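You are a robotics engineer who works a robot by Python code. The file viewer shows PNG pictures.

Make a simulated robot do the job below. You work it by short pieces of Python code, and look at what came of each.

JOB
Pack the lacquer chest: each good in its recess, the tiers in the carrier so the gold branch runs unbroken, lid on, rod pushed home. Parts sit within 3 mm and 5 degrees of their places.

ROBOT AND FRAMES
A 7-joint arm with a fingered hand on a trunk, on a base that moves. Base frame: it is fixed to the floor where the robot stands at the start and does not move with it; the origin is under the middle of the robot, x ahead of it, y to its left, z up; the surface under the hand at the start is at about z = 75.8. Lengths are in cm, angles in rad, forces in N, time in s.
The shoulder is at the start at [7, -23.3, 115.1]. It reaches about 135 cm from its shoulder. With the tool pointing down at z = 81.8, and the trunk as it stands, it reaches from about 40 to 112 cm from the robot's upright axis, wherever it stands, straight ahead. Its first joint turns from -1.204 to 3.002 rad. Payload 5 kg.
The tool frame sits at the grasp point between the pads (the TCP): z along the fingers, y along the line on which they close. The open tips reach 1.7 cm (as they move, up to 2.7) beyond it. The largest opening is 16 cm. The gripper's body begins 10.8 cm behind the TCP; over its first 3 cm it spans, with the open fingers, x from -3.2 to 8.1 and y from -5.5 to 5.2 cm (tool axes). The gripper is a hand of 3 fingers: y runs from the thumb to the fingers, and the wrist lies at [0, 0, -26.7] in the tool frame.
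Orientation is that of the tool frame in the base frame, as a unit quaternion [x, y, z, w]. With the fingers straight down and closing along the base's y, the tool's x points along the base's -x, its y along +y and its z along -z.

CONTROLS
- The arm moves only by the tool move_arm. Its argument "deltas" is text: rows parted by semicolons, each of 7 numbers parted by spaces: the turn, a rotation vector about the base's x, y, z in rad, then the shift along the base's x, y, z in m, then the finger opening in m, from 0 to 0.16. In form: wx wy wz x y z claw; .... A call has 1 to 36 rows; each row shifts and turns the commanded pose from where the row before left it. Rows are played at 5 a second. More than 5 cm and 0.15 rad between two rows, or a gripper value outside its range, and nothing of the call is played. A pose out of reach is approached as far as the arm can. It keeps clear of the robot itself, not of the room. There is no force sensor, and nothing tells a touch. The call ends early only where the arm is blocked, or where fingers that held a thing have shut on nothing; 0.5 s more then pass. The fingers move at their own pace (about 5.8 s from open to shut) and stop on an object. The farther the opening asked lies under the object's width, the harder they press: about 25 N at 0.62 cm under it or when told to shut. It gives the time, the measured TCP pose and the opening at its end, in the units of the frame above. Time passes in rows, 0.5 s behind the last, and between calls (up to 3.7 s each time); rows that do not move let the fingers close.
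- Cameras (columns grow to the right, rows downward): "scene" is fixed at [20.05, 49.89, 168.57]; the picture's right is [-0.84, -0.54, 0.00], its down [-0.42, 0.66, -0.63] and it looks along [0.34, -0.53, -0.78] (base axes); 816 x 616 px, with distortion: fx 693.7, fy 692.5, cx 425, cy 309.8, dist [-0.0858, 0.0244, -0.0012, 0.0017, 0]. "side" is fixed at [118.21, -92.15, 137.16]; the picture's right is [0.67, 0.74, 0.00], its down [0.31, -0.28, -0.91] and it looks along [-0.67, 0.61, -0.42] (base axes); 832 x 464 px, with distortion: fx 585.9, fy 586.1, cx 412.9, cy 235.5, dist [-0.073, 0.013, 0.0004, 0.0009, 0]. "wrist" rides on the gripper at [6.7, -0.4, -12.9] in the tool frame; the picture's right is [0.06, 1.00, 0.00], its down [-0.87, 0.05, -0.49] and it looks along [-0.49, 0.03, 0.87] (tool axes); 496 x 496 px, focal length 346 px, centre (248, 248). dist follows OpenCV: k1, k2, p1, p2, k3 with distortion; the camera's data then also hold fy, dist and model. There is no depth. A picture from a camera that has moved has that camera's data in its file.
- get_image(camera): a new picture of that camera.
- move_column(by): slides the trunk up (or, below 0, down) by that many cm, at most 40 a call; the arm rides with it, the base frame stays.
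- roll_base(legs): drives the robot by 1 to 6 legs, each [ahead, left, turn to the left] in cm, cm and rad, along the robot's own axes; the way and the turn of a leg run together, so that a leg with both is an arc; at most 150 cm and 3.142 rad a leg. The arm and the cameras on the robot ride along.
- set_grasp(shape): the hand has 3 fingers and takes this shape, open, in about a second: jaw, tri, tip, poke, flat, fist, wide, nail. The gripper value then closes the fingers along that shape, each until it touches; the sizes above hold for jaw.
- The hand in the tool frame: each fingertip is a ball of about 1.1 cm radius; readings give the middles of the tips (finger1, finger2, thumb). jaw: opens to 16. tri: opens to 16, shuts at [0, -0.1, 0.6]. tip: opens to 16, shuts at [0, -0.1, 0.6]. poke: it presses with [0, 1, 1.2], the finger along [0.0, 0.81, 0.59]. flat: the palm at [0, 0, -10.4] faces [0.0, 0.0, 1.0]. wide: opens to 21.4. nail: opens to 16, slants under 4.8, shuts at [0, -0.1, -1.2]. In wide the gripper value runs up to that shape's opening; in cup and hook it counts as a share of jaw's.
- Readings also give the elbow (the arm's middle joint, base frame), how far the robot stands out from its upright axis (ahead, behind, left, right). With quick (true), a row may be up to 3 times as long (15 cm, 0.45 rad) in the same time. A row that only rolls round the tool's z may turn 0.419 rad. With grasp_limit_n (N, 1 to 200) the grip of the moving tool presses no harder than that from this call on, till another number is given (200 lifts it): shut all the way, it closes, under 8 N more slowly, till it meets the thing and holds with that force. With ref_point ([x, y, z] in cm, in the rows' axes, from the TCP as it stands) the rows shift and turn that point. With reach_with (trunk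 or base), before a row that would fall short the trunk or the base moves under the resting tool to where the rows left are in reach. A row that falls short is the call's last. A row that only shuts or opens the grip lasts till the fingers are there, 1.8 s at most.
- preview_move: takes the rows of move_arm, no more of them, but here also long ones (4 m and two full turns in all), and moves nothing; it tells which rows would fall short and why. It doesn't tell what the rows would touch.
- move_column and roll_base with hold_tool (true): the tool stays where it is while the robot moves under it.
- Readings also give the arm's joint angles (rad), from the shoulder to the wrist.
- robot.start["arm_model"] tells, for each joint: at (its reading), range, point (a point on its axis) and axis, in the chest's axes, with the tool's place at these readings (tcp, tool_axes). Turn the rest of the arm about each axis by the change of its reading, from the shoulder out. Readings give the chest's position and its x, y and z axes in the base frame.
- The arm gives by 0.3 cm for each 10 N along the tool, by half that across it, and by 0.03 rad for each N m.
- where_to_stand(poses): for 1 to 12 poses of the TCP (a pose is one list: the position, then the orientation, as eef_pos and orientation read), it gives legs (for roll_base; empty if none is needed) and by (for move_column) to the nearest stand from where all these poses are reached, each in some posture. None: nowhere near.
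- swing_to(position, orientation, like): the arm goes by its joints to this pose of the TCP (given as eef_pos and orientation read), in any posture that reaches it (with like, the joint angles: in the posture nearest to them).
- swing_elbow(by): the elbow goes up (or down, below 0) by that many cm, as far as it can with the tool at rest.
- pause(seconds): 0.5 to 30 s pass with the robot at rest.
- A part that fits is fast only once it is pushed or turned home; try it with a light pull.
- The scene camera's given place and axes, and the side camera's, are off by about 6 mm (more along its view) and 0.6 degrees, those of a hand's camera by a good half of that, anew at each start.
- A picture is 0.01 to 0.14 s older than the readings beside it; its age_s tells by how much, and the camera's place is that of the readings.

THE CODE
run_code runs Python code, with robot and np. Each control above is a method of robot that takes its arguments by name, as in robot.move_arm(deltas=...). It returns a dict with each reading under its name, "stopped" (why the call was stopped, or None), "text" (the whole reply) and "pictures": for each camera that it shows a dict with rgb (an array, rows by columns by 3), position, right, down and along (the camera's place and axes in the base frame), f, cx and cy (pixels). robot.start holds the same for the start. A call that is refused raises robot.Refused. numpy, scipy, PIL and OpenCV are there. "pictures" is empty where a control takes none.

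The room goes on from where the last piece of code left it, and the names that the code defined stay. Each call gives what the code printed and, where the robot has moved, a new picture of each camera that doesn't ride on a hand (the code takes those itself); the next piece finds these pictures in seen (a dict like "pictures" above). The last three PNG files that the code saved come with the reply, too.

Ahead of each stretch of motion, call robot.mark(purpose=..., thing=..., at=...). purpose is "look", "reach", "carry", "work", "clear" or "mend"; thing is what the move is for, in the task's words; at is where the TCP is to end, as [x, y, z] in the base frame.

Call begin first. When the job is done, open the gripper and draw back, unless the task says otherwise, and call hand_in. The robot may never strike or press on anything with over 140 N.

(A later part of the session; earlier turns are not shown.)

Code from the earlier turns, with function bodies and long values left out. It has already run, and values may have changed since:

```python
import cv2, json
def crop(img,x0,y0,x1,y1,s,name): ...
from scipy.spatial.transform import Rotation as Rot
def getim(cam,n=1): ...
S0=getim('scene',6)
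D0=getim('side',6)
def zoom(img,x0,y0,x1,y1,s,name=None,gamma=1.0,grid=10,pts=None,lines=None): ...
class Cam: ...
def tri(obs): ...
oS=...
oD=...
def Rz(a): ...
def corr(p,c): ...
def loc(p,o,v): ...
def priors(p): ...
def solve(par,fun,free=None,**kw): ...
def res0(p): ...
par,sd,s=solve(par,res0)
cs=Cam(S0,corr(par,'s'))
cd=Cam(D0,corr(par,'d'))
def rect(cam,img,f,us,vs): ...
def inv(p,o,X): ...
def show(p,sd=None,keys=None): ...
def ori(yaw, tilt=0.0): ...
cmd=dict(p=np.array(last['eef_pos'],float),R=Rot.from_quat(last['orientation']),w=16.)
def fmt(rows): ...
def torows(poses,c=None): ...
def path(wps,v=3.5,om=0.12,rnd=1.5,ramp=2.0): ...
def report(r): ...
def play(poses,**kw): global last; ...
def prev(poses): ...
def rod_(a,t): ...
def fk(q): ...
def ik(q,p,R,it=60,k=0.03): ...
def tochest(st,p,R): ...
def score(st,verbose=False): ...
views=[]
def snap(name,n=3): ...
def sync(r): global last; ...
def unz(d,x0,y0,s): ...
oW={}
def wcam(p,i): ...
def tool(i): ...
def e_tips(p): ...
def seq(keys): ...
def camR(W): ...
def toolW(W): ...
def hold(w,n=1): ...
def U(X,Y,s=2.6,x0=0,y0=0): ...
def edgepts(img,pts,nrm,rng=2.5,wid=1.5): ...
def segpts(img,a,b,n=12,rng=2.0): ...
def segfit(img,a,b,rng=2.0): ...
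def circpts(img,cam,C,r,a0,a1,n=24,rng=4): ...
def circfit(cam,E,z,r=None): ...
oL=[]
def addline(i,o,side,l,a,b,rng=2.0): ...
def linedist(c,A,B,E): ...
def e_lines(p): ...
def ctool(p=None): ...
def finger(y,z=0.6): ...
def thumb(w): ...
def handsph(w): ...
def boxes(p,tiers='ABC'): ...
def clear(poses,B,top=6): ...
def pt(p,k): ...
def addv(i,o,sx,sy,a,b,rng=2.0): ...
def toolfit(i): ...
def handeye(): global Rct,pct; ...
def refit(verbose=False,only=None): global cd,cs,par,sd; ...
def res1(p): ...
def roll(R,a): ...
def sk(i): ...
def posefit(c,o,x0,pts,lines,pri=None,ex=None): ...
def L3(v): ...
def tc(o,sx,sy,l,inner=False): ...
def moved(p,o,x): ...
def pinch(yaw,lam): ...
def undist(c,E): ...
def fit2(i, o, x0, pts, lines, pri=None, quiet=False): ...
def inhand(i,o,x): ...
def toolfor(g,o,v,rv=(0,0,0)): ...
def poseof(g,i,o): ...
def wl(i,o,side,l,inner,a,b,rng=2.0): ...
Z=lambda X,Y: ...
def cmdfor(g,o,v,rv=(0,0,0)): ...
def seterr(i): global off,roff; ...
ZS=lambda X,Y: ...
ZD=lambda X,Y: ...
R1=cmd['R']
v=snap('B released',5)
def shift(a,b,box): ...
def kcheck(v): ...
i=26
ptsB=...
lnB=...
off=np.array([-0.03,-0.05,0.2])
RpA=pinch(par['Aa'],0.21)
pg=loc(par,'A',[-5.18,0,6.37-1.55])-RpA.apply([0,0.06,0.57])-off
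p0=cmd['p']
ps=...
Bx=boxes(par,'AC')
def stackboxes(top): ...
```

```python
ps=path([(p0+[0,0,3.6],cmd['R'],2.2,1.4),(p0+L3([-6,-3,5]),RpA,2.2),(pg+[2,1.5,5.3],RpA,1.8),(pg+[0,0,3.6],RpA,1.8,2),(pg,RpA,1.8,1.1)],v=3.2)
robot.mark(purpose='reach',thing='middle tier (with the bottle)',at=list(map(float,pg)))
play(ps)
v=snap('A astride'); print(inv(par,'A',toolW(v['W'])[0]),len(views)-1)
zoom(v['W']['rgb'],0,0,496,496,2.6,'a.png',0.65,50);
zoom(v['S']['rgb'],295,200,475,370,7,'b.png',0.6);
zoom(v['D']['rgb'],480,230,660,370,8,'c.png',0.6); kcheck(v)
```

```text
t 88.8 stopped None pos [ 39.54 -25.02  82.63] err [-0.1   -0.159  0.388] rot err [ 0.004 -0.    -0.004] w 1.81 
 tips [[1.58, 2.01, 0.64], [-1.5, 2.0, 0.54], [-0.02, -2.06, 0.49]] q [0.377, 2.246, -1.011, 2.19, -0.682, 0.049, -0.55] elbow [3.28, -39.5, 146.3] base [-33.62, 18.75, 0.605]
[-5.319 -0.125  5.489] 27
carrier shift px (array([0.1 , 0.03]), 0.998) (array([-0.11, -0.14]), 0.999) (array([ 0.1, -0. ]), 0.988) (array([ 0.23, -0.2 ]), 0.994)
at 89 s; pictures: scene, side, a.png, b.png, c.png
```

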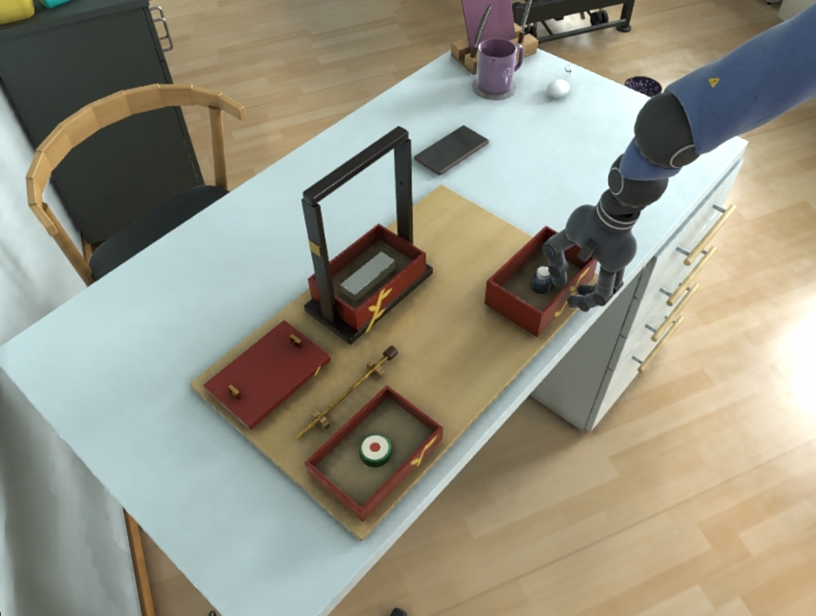

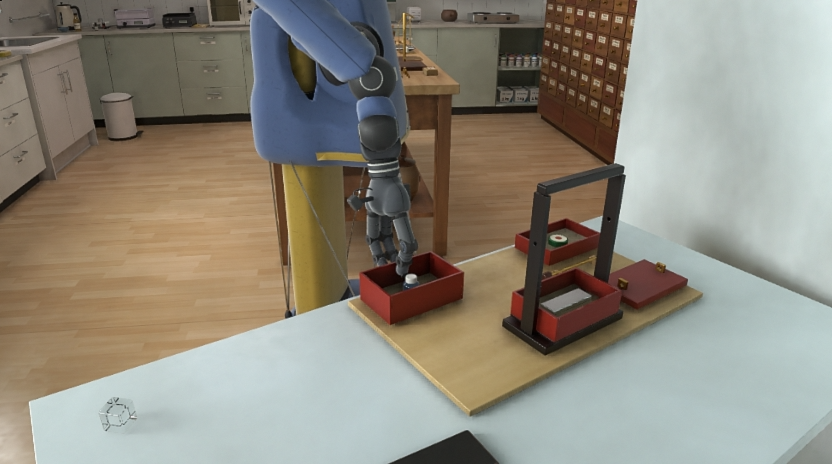

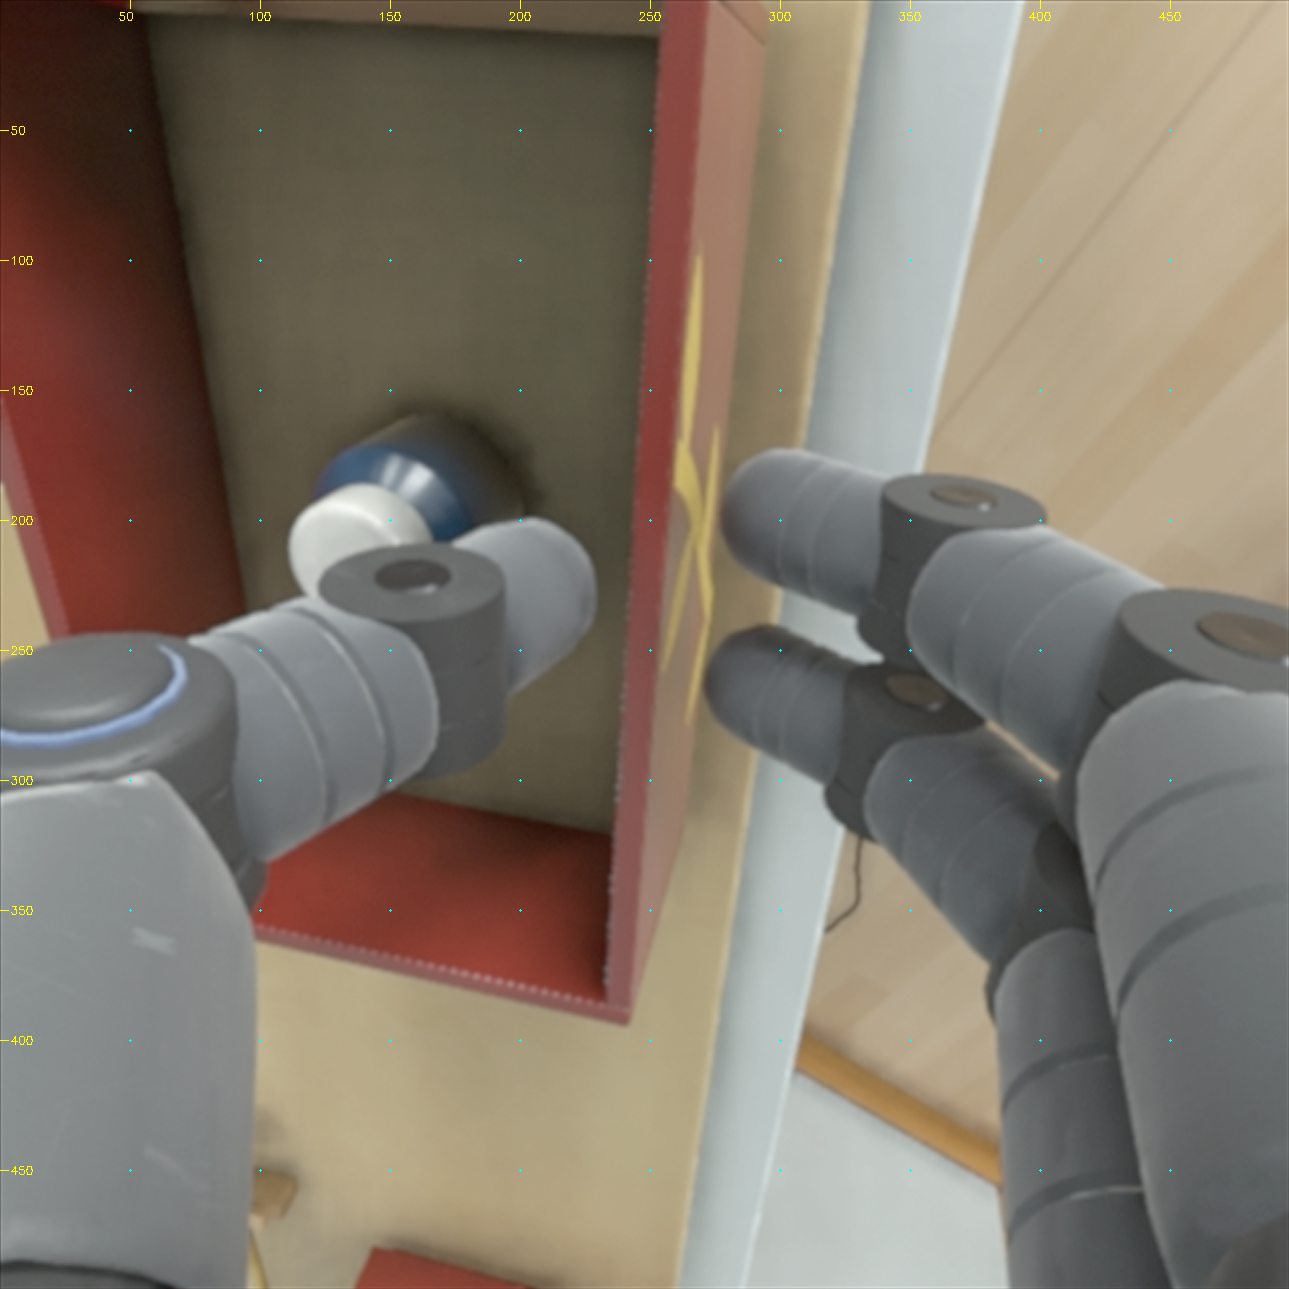

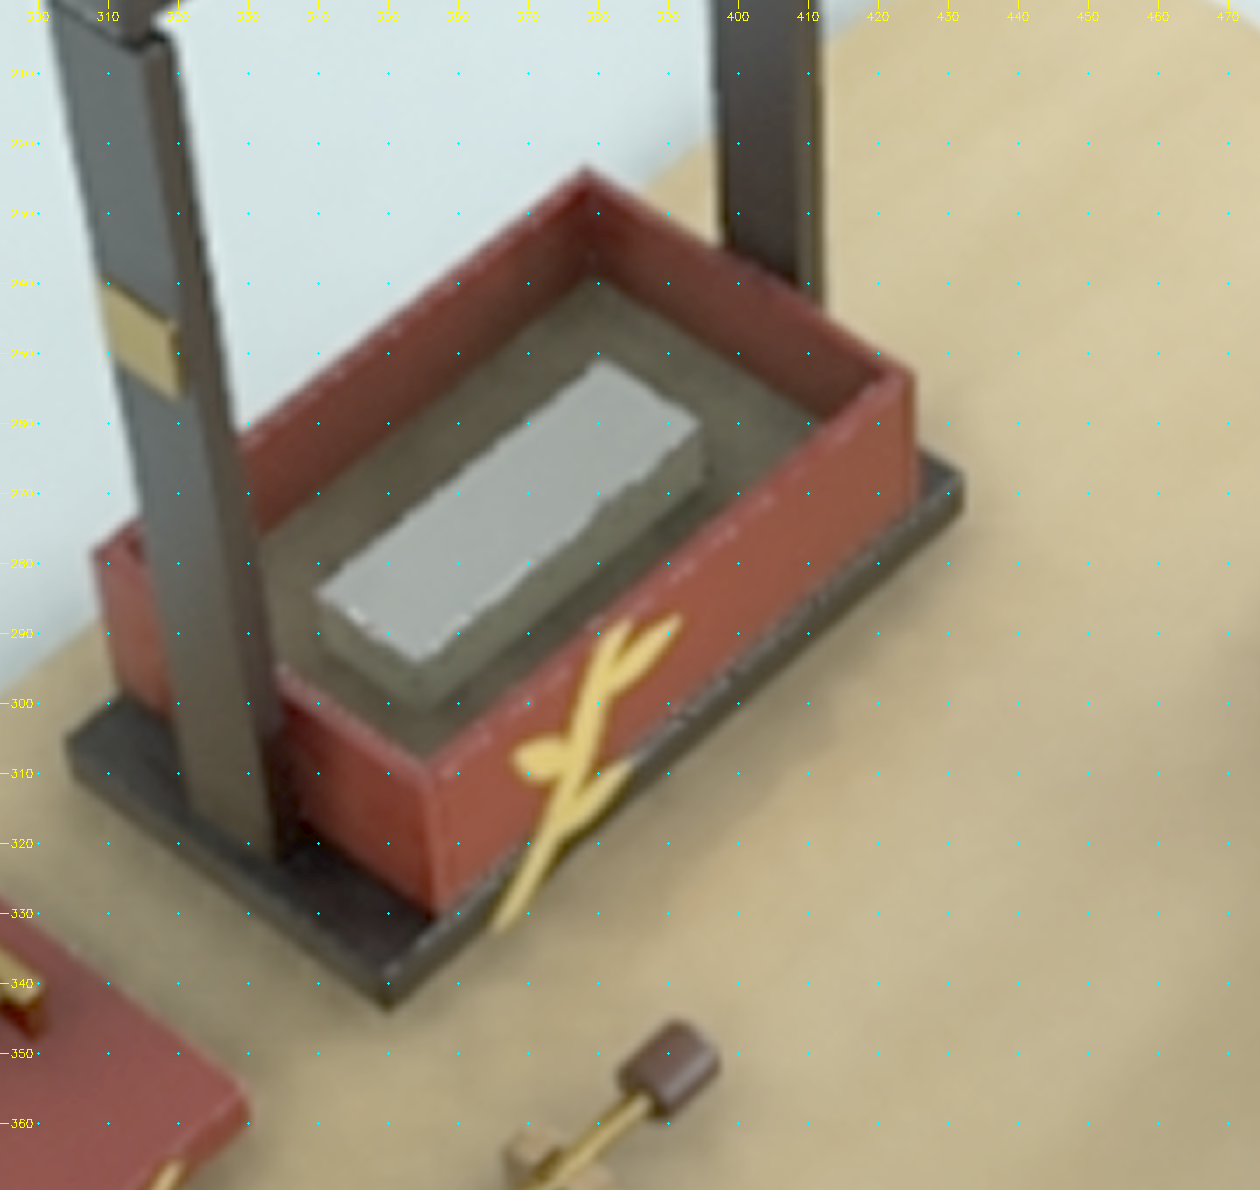

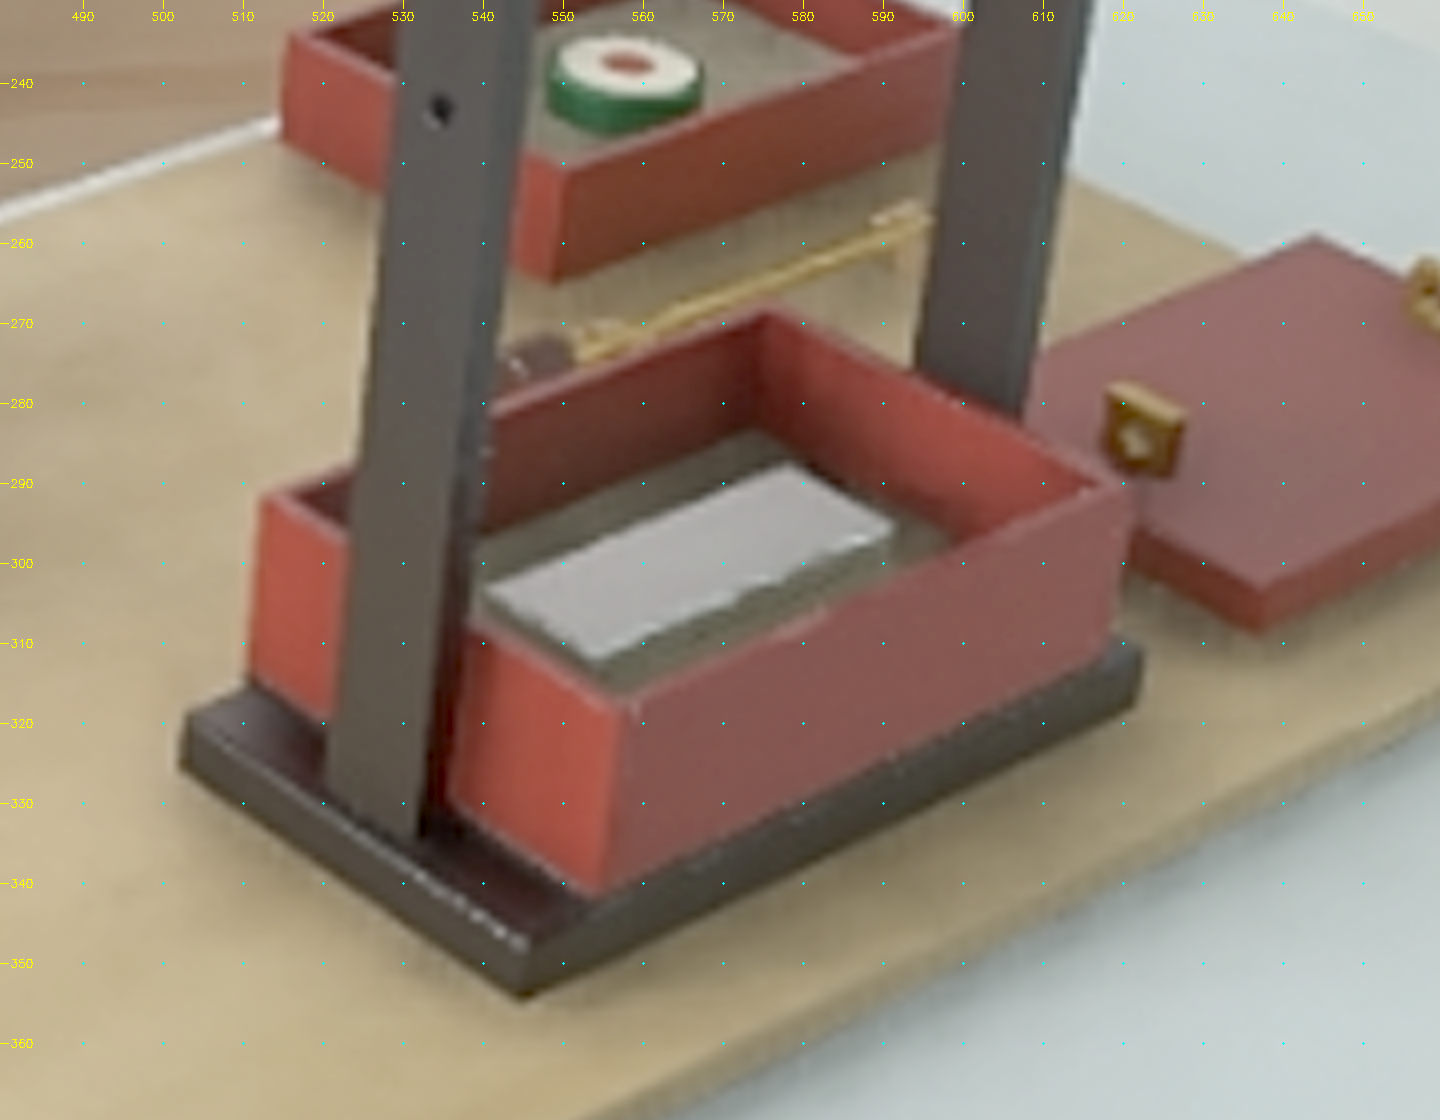

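```python
i=27
oW[i]=unz({('A',-1,1,'t'):(629,1026),('C',1,-1,'b'):(373,1247),('Ai',1,-1,'b'):(145,12)},0,0,2.6)
addline(i,'Ai','-x','t',(659,50),(632,540)); addline(i,'Ai','-x','t',(626,640),(606,990)); addline(i,'Ai','+x','b',(150,50),(247,600)); addline(i,'A','+x','t',(3,490),(48,635)); addline(i,'A','+y','t',(270,943),(610,1022)); addline(i,'Ai','+y','b',(410,796),(600,833)); addline(i,'A','-x','b',(765,60),(729,420))
oS.update({('S',1,-1,'t'):tuple(U(587,164,7,295,200)),('S',-1,-1,'t'):tuple(U(917,373,7,295,200)),('S',1,1,'t'):tuple(U(90,553,7,295,200)),('S',1,1,'b'):tuple(U(110,676,7,295,200)),('S',-1,1,'b'):tuple(U(438,917,7,295,200)),('S',-1,-1,'b'):tuple(U(918,499,7,295,200))})
oD.update({('S',*k):tuple(U(*u,8,480,230)) for k,u in {(-1,-1,'t'):(260,494),(-1,-1,'b'):(247,674),(1,1,'t'):(1131,484),(1,1,'b'):(1112,650),(1,-1,'t'):(621,708),(1,-1,'b'):(601,899),(-1,1,'t'):(766,301)}.items()})
_pt3=pt
def pt(p,k):
    o,sx,sy,l=k
    if o=='S': return loc(p,'K',[p['S_x']+sx*p['W']/2,p['S_y']+sy*p['Ln']/2,p['Kr']+(p['hB'] if l=='t' else 0)])
    return _pt3(p,k)
par.update(S_x=0.,S_y=0.)
for j in (23,24): oW.pop(j)
oL[:]=[o for o in oL if o[0] not in(23,24)]
oW[26][('S',-1,1,'t')]=tuple(U(610,1043)); addline(26,'S','+x','t',(3,540),(32,635)); addline(26,'S','+y','t',(310,969),(410,992),1.5)
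handeye(); refit(True)
gA=inhand(27,'A',np.zeros(6)); print(gA[0],gA[1].as_rotvec())
off=np.array([-0.1,-0.15,0.12]); roff=Rot.from_rotvec([0.004,0.002,0.0])
wp=[(*cmdfor(gA,'A',[0,0,2.0],[0,-.01,0]),0,.9),(*cmdfor(gA,'A',[1.5,2,6.5],[0,-.02,0]),0,1.8),(*cmdfor(gA,'K',[-15,-2,8.4],[0,-.03,0]),0),(*cmdfor(gA,'K',[-11,0,8.4],[0,-.03,0]),0),(*cmdfor(gA,'K',[-7.4,0,8.2],[0,-.03,0]),0,1.5)]
sv=dict(cmd); cmd['w']=0; ps=path(wp,v=2.3); cmd.update(sv)
clear(ps+[(*cmdfor(gA,'K',[0,0,7.2]),0)],boxes(par,'C'))
play(hold(0.0,3),grasp_limit_n=25)
robot.mark(purpose='carry',thing='middle tier (with the bottle)',at=list(map(float,cmdfor(gA,'K',[0,0,6.2])[0])))
play(ps)
v=snap('A before posts'); print(len(views)-1)
zoom(v['W']['rgb'],0,0,496,496,2.6,'a.png',0.65,50);
zoom(v['S']['rgb'],295,190,475,360,7,'b.png',0.6);
zoom(v['D']['rgb'],470,200,650,340,8,'c.png',0.6);
```

```text
[  6.725  -0.495 -12.945] [0.089 0.092 0.08 ]
code6:29: RuntimeWarning: invalid value encountered in sqrt
  try: sd=dict(zip(free,np.sqrt(np.diag(np.linalg.pinv(s.jac.T@s.jac)))))
rms 0.9823066739383602
zm=77.065(0.067), tm=1.358(0.083), W=10.893(0.012), Ln=16.888(0.017), foot=0.389(0.018), hA=5.931(0.020), hB=4.530(0.016), hC=3.517(0.017), hL=1.335(0.019), Ax=44.774(0.032), Ay=-25.624(0.032), Aa=-0.140(0.001), Bx=47.600(0.031), By=-5.328(0.032), Ba=-0.140(0.001), Cx=50.241(0.040), Cy=15.221(0.040), Ca=-0.140(0.001), Lx=72.583(0.043), Ly=13.013(0.045), La=-0.138(0.002), Mx=59.432(0.035), My=-6.994(0.036), Ma=-0.139(0.001), MW=37.698(0.053), ML=61.646(0.064), Kx=69.380(0.031), Ky=-9.850(0.033), Ka=-0.140(0.001), KW=10.785(0.025), KL=20.596(0.026), Kh=1.454(0.016), TW=1.917(0.042), TL=19.295(0.046), Th=28.792(0.039), Gx=56.566(0.049), Gy=-30.146(0.045), Gh=2.161(0.064), Fx=62.826(0.042), Fy=-23.681(0.041), Fh=4.637(0.061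), s0=0.479(0.108), s1=-0.272(0.124), s2=-0.295(0.112), s3=-0.011(0.001), s4=-0.004(0.001), s5=-0.007(0.001), d0=-0.089(0.117), d1=0.263(0.098), d2=0.017(0.105), d3=-0.001(0.001), d4=0.002(0.001), d5=-0.004(0.001), w0=-0.056(0.033), w1=0.045(0.040), w2=0.657(0.062), w3=0.009(0.001), w4=-0.005(0.001), w5=-0.004(0.001), Hx=66.796(0.038), Hy=-33.750(0.032), Ha=-1.218(0.002), HW=3.338(0.016), HL=9.932(0.024), Hh=2.403(0.023), rW=3.511(0.022), rL=10.152(0.030), ins=1.581(0.022), wall=0.511(0.005), PW=2.770(0.015), Pi=8.814(0.018), Po=9.734(0.016), Kr=2.073(0.020), S_x=0.016(0.020), S_y=0.027(0.023)
27 [-0.036  0.031 -0.054 -0.282  2.019  0.695] [(('A', -1, 1, 't'), array([-0.2,  0.7])), (('C', 1, -1, 'b'), array([ 0.5, -0.2])), (('Ai', 1, -1, 'b'), array([-0.2, -0.8]))] [(('Ai', -1, -1, 't'), array([-0.3, -0.4])), (('Ai', -1, -1, 't'), array([-0.,  0.])), (('Ai', 1, -1, 'b'), array([0.5, 0.5])), (('A', 1, -1, 't'), array([0.1, 0.1])), (('A', -1, 1, 't'), array([0.3, 0.3])), (('Ai', -1, 1, 'b'), array([-0.1, -0.1])), (('A', -1, -1, 'b'), array([ 0.1, -0. ]))]
tool err [-0.099 -0.129  0.348] [ 0.006 -0.002 -0.002]
[-0.077 -3.996  6.507] [ 2.105 -2.11   0.217]
21 rows [('bar', (1.81, 20, [0.0, -2.9, -14.0])), ('mat', (3.4, 0, [1.5, 1.0, 0.6])), ('post-1', (4.71, 20, [7.2, -0.4, -13.8])), ('post1', (6.75, 20, [0.0, -2.9, -12.8])), ('Kbase', (9.27, 20, [1.5, 1.0, 0.6])), ('Cy-1', (14.06, 16, [-1.5, 1.0, 0.6]))]
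t 90.4 stopped None pos [ 39.54 -25.04  82.58] err [-0.1   -0.179  0.338] rot err [ 0.007  0.002 -0.004] w 0.18 
 tips [[1.46, 1.15, 0.58], [-1.5, 1.05, 0.67], [-0.03, -1.13, 0.46]] q [0.377, 2.244, -1.011, 2.189, -0.684, 0.052, -0.55] elbow [3.72, -39.39, 146.24] base [-33.62, 18.75, 0.606]
t 94.7 stopped None pos [56.7  -8.21 90.7 ] err [-0.057 -0.196  0.19 ] rot err [ 0.005  0.    -0.   ] w 0.18 
 tips [[1.46, 1.15, 0.58], [-1.5, 1.05, 0.67], [-0.03, -1.13, 0.46]] q [-0.093, 2.176, -0.276, 1.96, -0.895, 0.185, -0.33] elbow [17.56, -30.58, 145.82] base [-33.62, 18.75, 0.606]
28
at 95 s; pictures: scene, side, a.png, b.png, c.png
```

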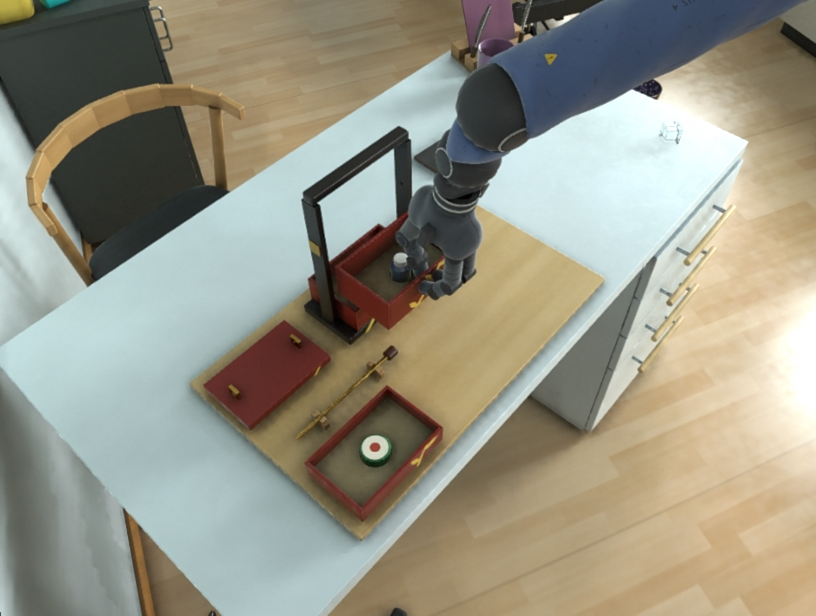

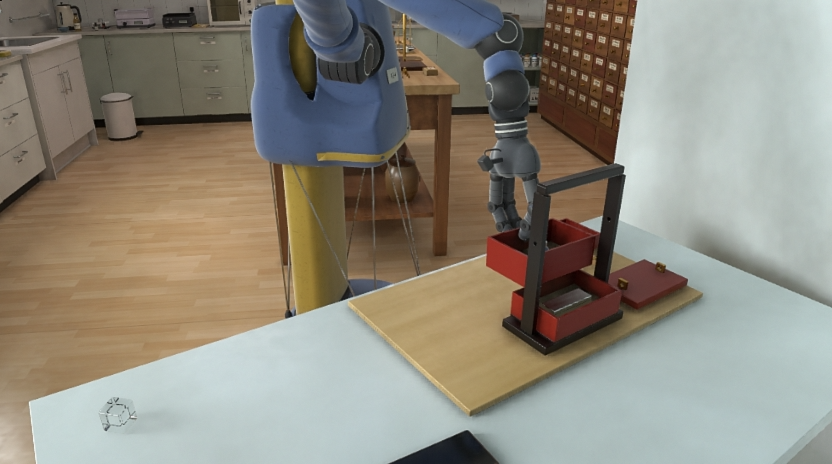

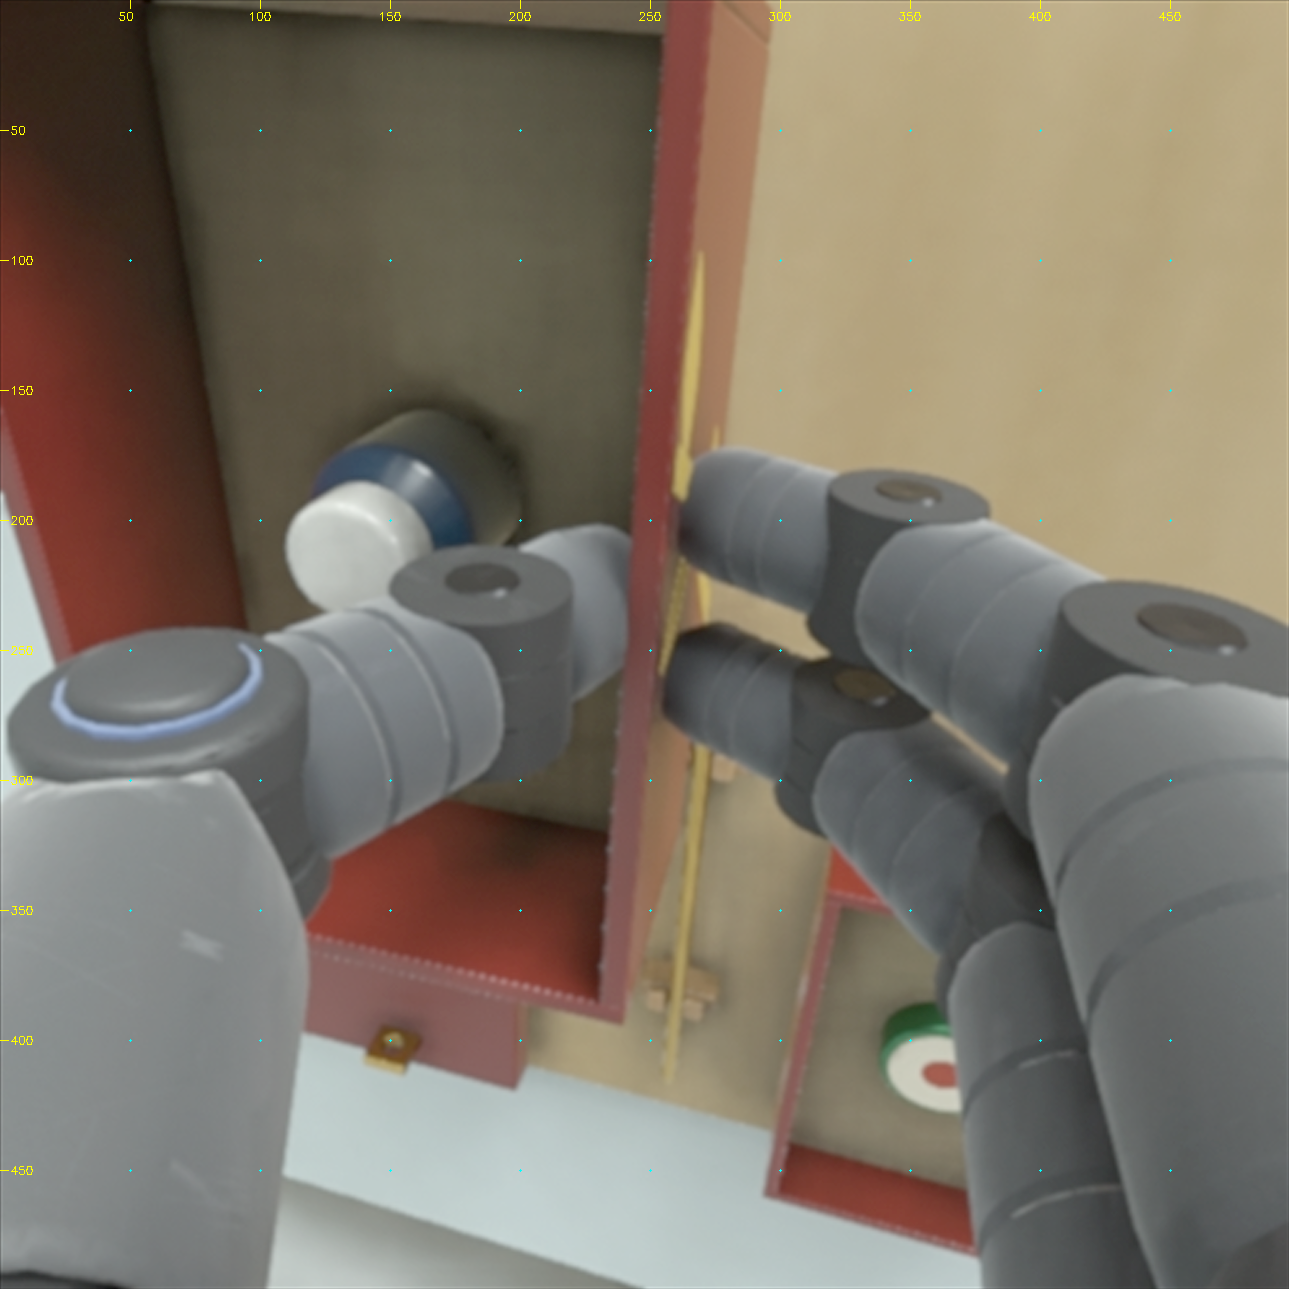

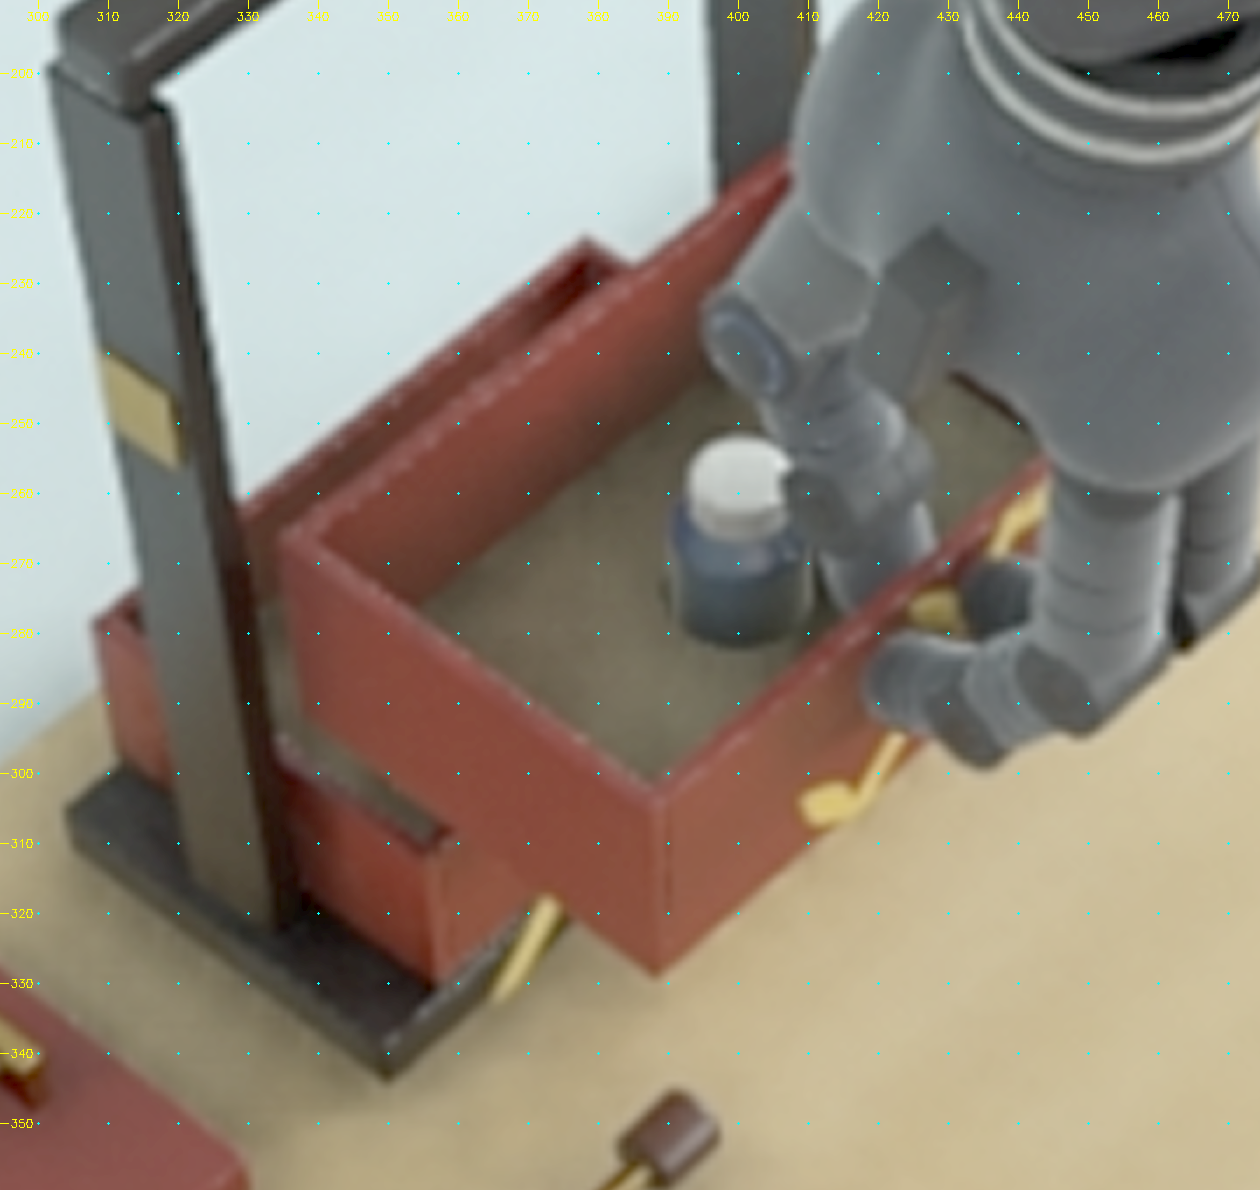

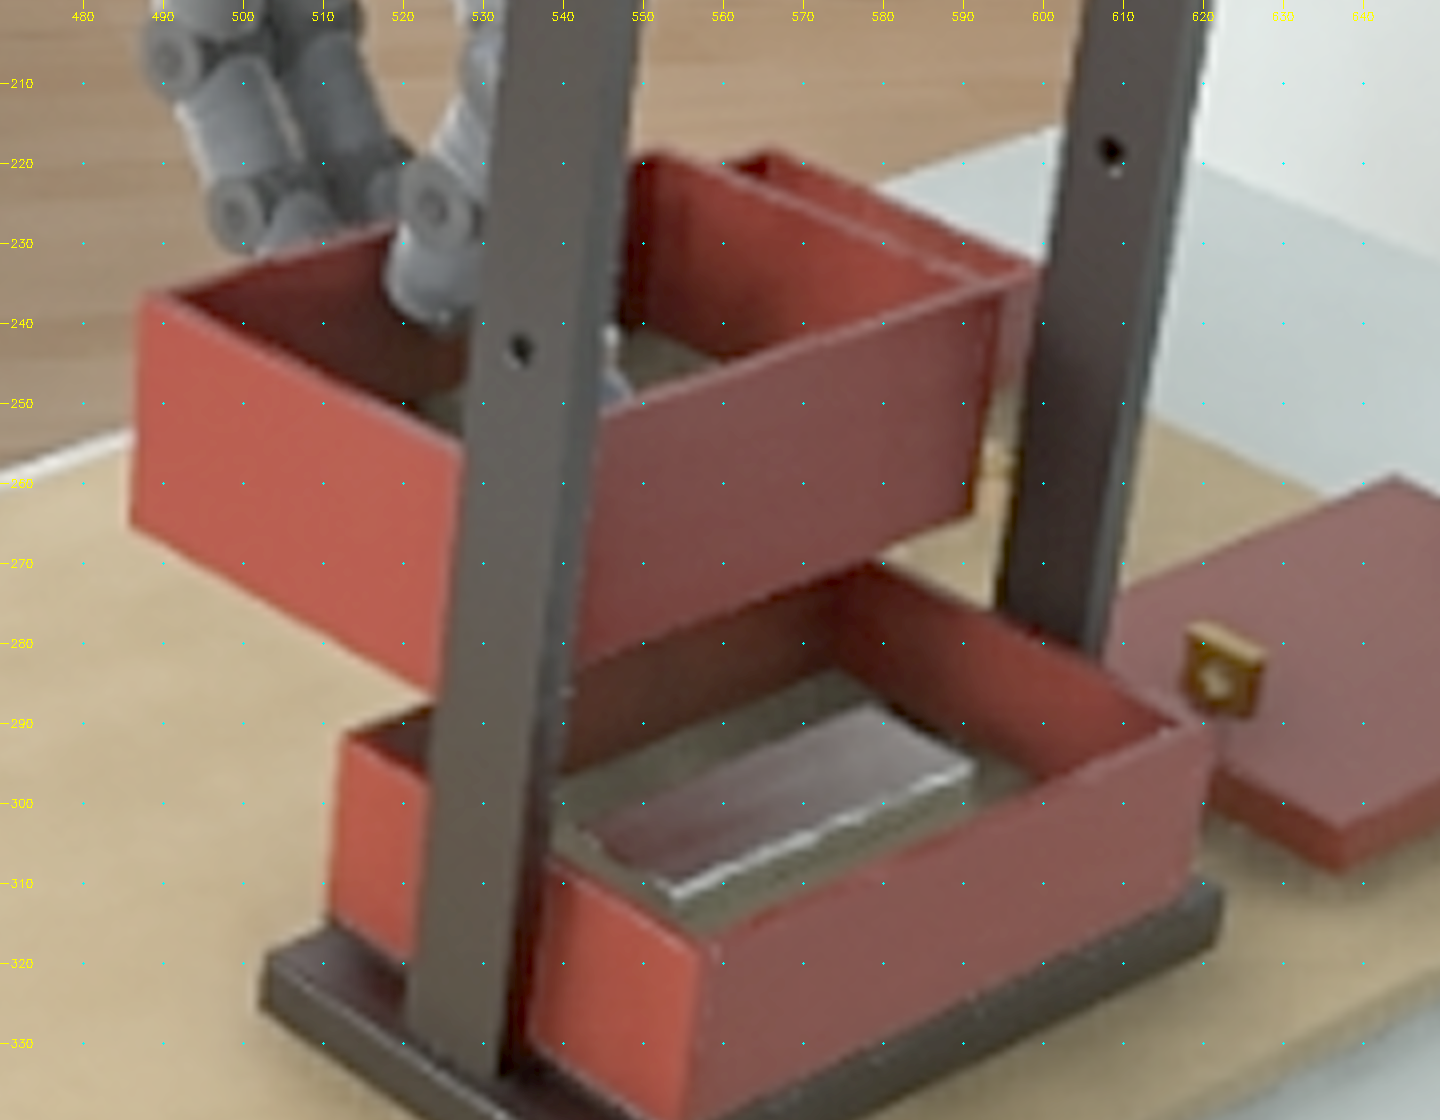

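```python
bS=np.mean([cs.proj(pt(par,k))-v for k,v in oS.items() if k[0] in 'KS'],0); bD=np.mean([cd.proj(pt(par,k))-v for k,v in oD.items() if k[0] in 'KS'],0); print(bS,bD)
i=28
oW[i]=unz({('C',1,1,'t'):(764,1195),('C',1,-1,'t'):(827,894),('L',-1,1,'t'):(517,1090),('Ci',1,1,'b'):(790,1143)},0,0,2.6)
del oW[i][('Ci',1,1,'b')]
addline(i,'L','+y','t',(415,1062),(505,1087)); addline(i,'C','+y','t',(780,1200),(965,1252))
ZS=lambda X,Y:U(X,Y,7,295,190)+bS; ZD=lambda X,Y:U(X,Y,8,470,200)+bD
ptsA=[('w',tc('A',-1,1,'t'),U(623,1024)),('w',tc('A',1,-1,'b',True),U(147,6)),('s',tc('A',1,1,'t'),ZS(279,540)),('s',tc('A',1,1,'b'),ZS(303,704)),('s',tc('A',-1,1,'b'),ZS(657,980)),
('d',tc('A',-1,-1,'t'),ZD(140,294)),('d',tc('A',-1,-1,'b'),ZD(127,524)),('d',tc('A',1,1,'b'),ZD(974,515)),('d',tc('A',-1,1,'t'),ZD(660,146))]
lnA=[wl(i,'A','-x','t',True,(663,50),(632,530)),wl(i,'A','-x','t',True,(621,690),(599,990)),wl(i,'A','+x','b',True,(152,50),(248,610)),wl(i,'A','+x','t',False,(3,497),(53,660)),wl(i,'A','+y','b',True,(470,802),(600,830)),wl(i,'A','+y','t',False,(535,1003),(612,1021),1.5),wl(i,'A','-x','b',False,(768,60),(729,420))]
x=fit2(i,'K',[-7.4,0,8.2,0,0,0],ptsA,lnA)
gA=inhand(i,'K',x)
assert abs(x[1])<0.3 and np.abs(x[3:]).max()<0.05
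seterr(i); off=np.array([-0.17,-0.19,0.12])
wp=[(*cmdfor(gA,'K',[-6.7,0,8.1]),0,.8),(*cmdfor(gA,'K',[-3,0,7.7]),0),(*cmdfor(gA,'K',[-0.05,0,7.05]),0,1.2)]
ps=path(wp,v=1.6,rnd=1.0); clear(ps,boxes(par,''))
play(ps)
v=snap('A above seat'); print(len(views)-1)
zoom(v['W']['rgb'],0,0,496,496,2.6,'a.png',0.65,50);
zoom(v['S']['rgb'],280,180,460,350,7,'b.png',0.6);
zoom(v['D']['rgb'],480,220,660,360,8,'c.png',0.6);
```

```text
[-0.15   0.013] [0.05  0.046]
pose [-7.365 -0.085  8.397 -0.009 -0.034 -0.016] sd [0.029 0.033 0.033 0.003 0.002 0.002] 
res [-0.5  0.7 -2.4 -0.5  1.2 -0.3  0.5  2.2  0.3  0.4 -0.2 -0.4  0.4  0.3  0.2  0.2  0.4 -0.6  0.9 -0.8  0.2 -0.1  0.4  0.5  0.8  0.   0.3  0.   0.3 -0.1 -0.5
 -1.  -0.2  1.6  1.5 -1.1  0.2  0.  -0.9 -1.2  1.2  0.8 -0.4  0.3 -2.3 -0.7  0.5  0.7]
tool err [-0.138 -0.208  0.325] [ 0.005  0.002 -0.003]
8 rows [('bar', (1.79, 7, [0.0, -2.9, -14.0])), ('post-1', (4.51, 7, [7.2, -0.4, -13.8])), ('post1', (6.91, 7, [0.0, -2.9, -12.8])), ('Kbase', (9.14, 7, [1.5, 1.0, 0.6])), ('mat', (10.62, 7, [1.5, 1.0, 0.6]))]
t 96.6 stopped None pos [64.21 -9.3  89.92] err [-0.004 -0.172  0.369] rot err [ 0.004 -0.    -0.005] w 0.18 
 tips [[1.46, 1.15, 0.58], [-1.5, 1.05, 0.67], [-0.03, -1.13, 0.46]] q [-0.267, 2.168, -0.18, 1.745, -0.871, 0.297, -0.435] elbow [21.58, -27.86, 144.17] base [-33.62, 18.75, 0.606]
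29
at 97 s; pictures: scene, side, a.png, b.png, c.png
```

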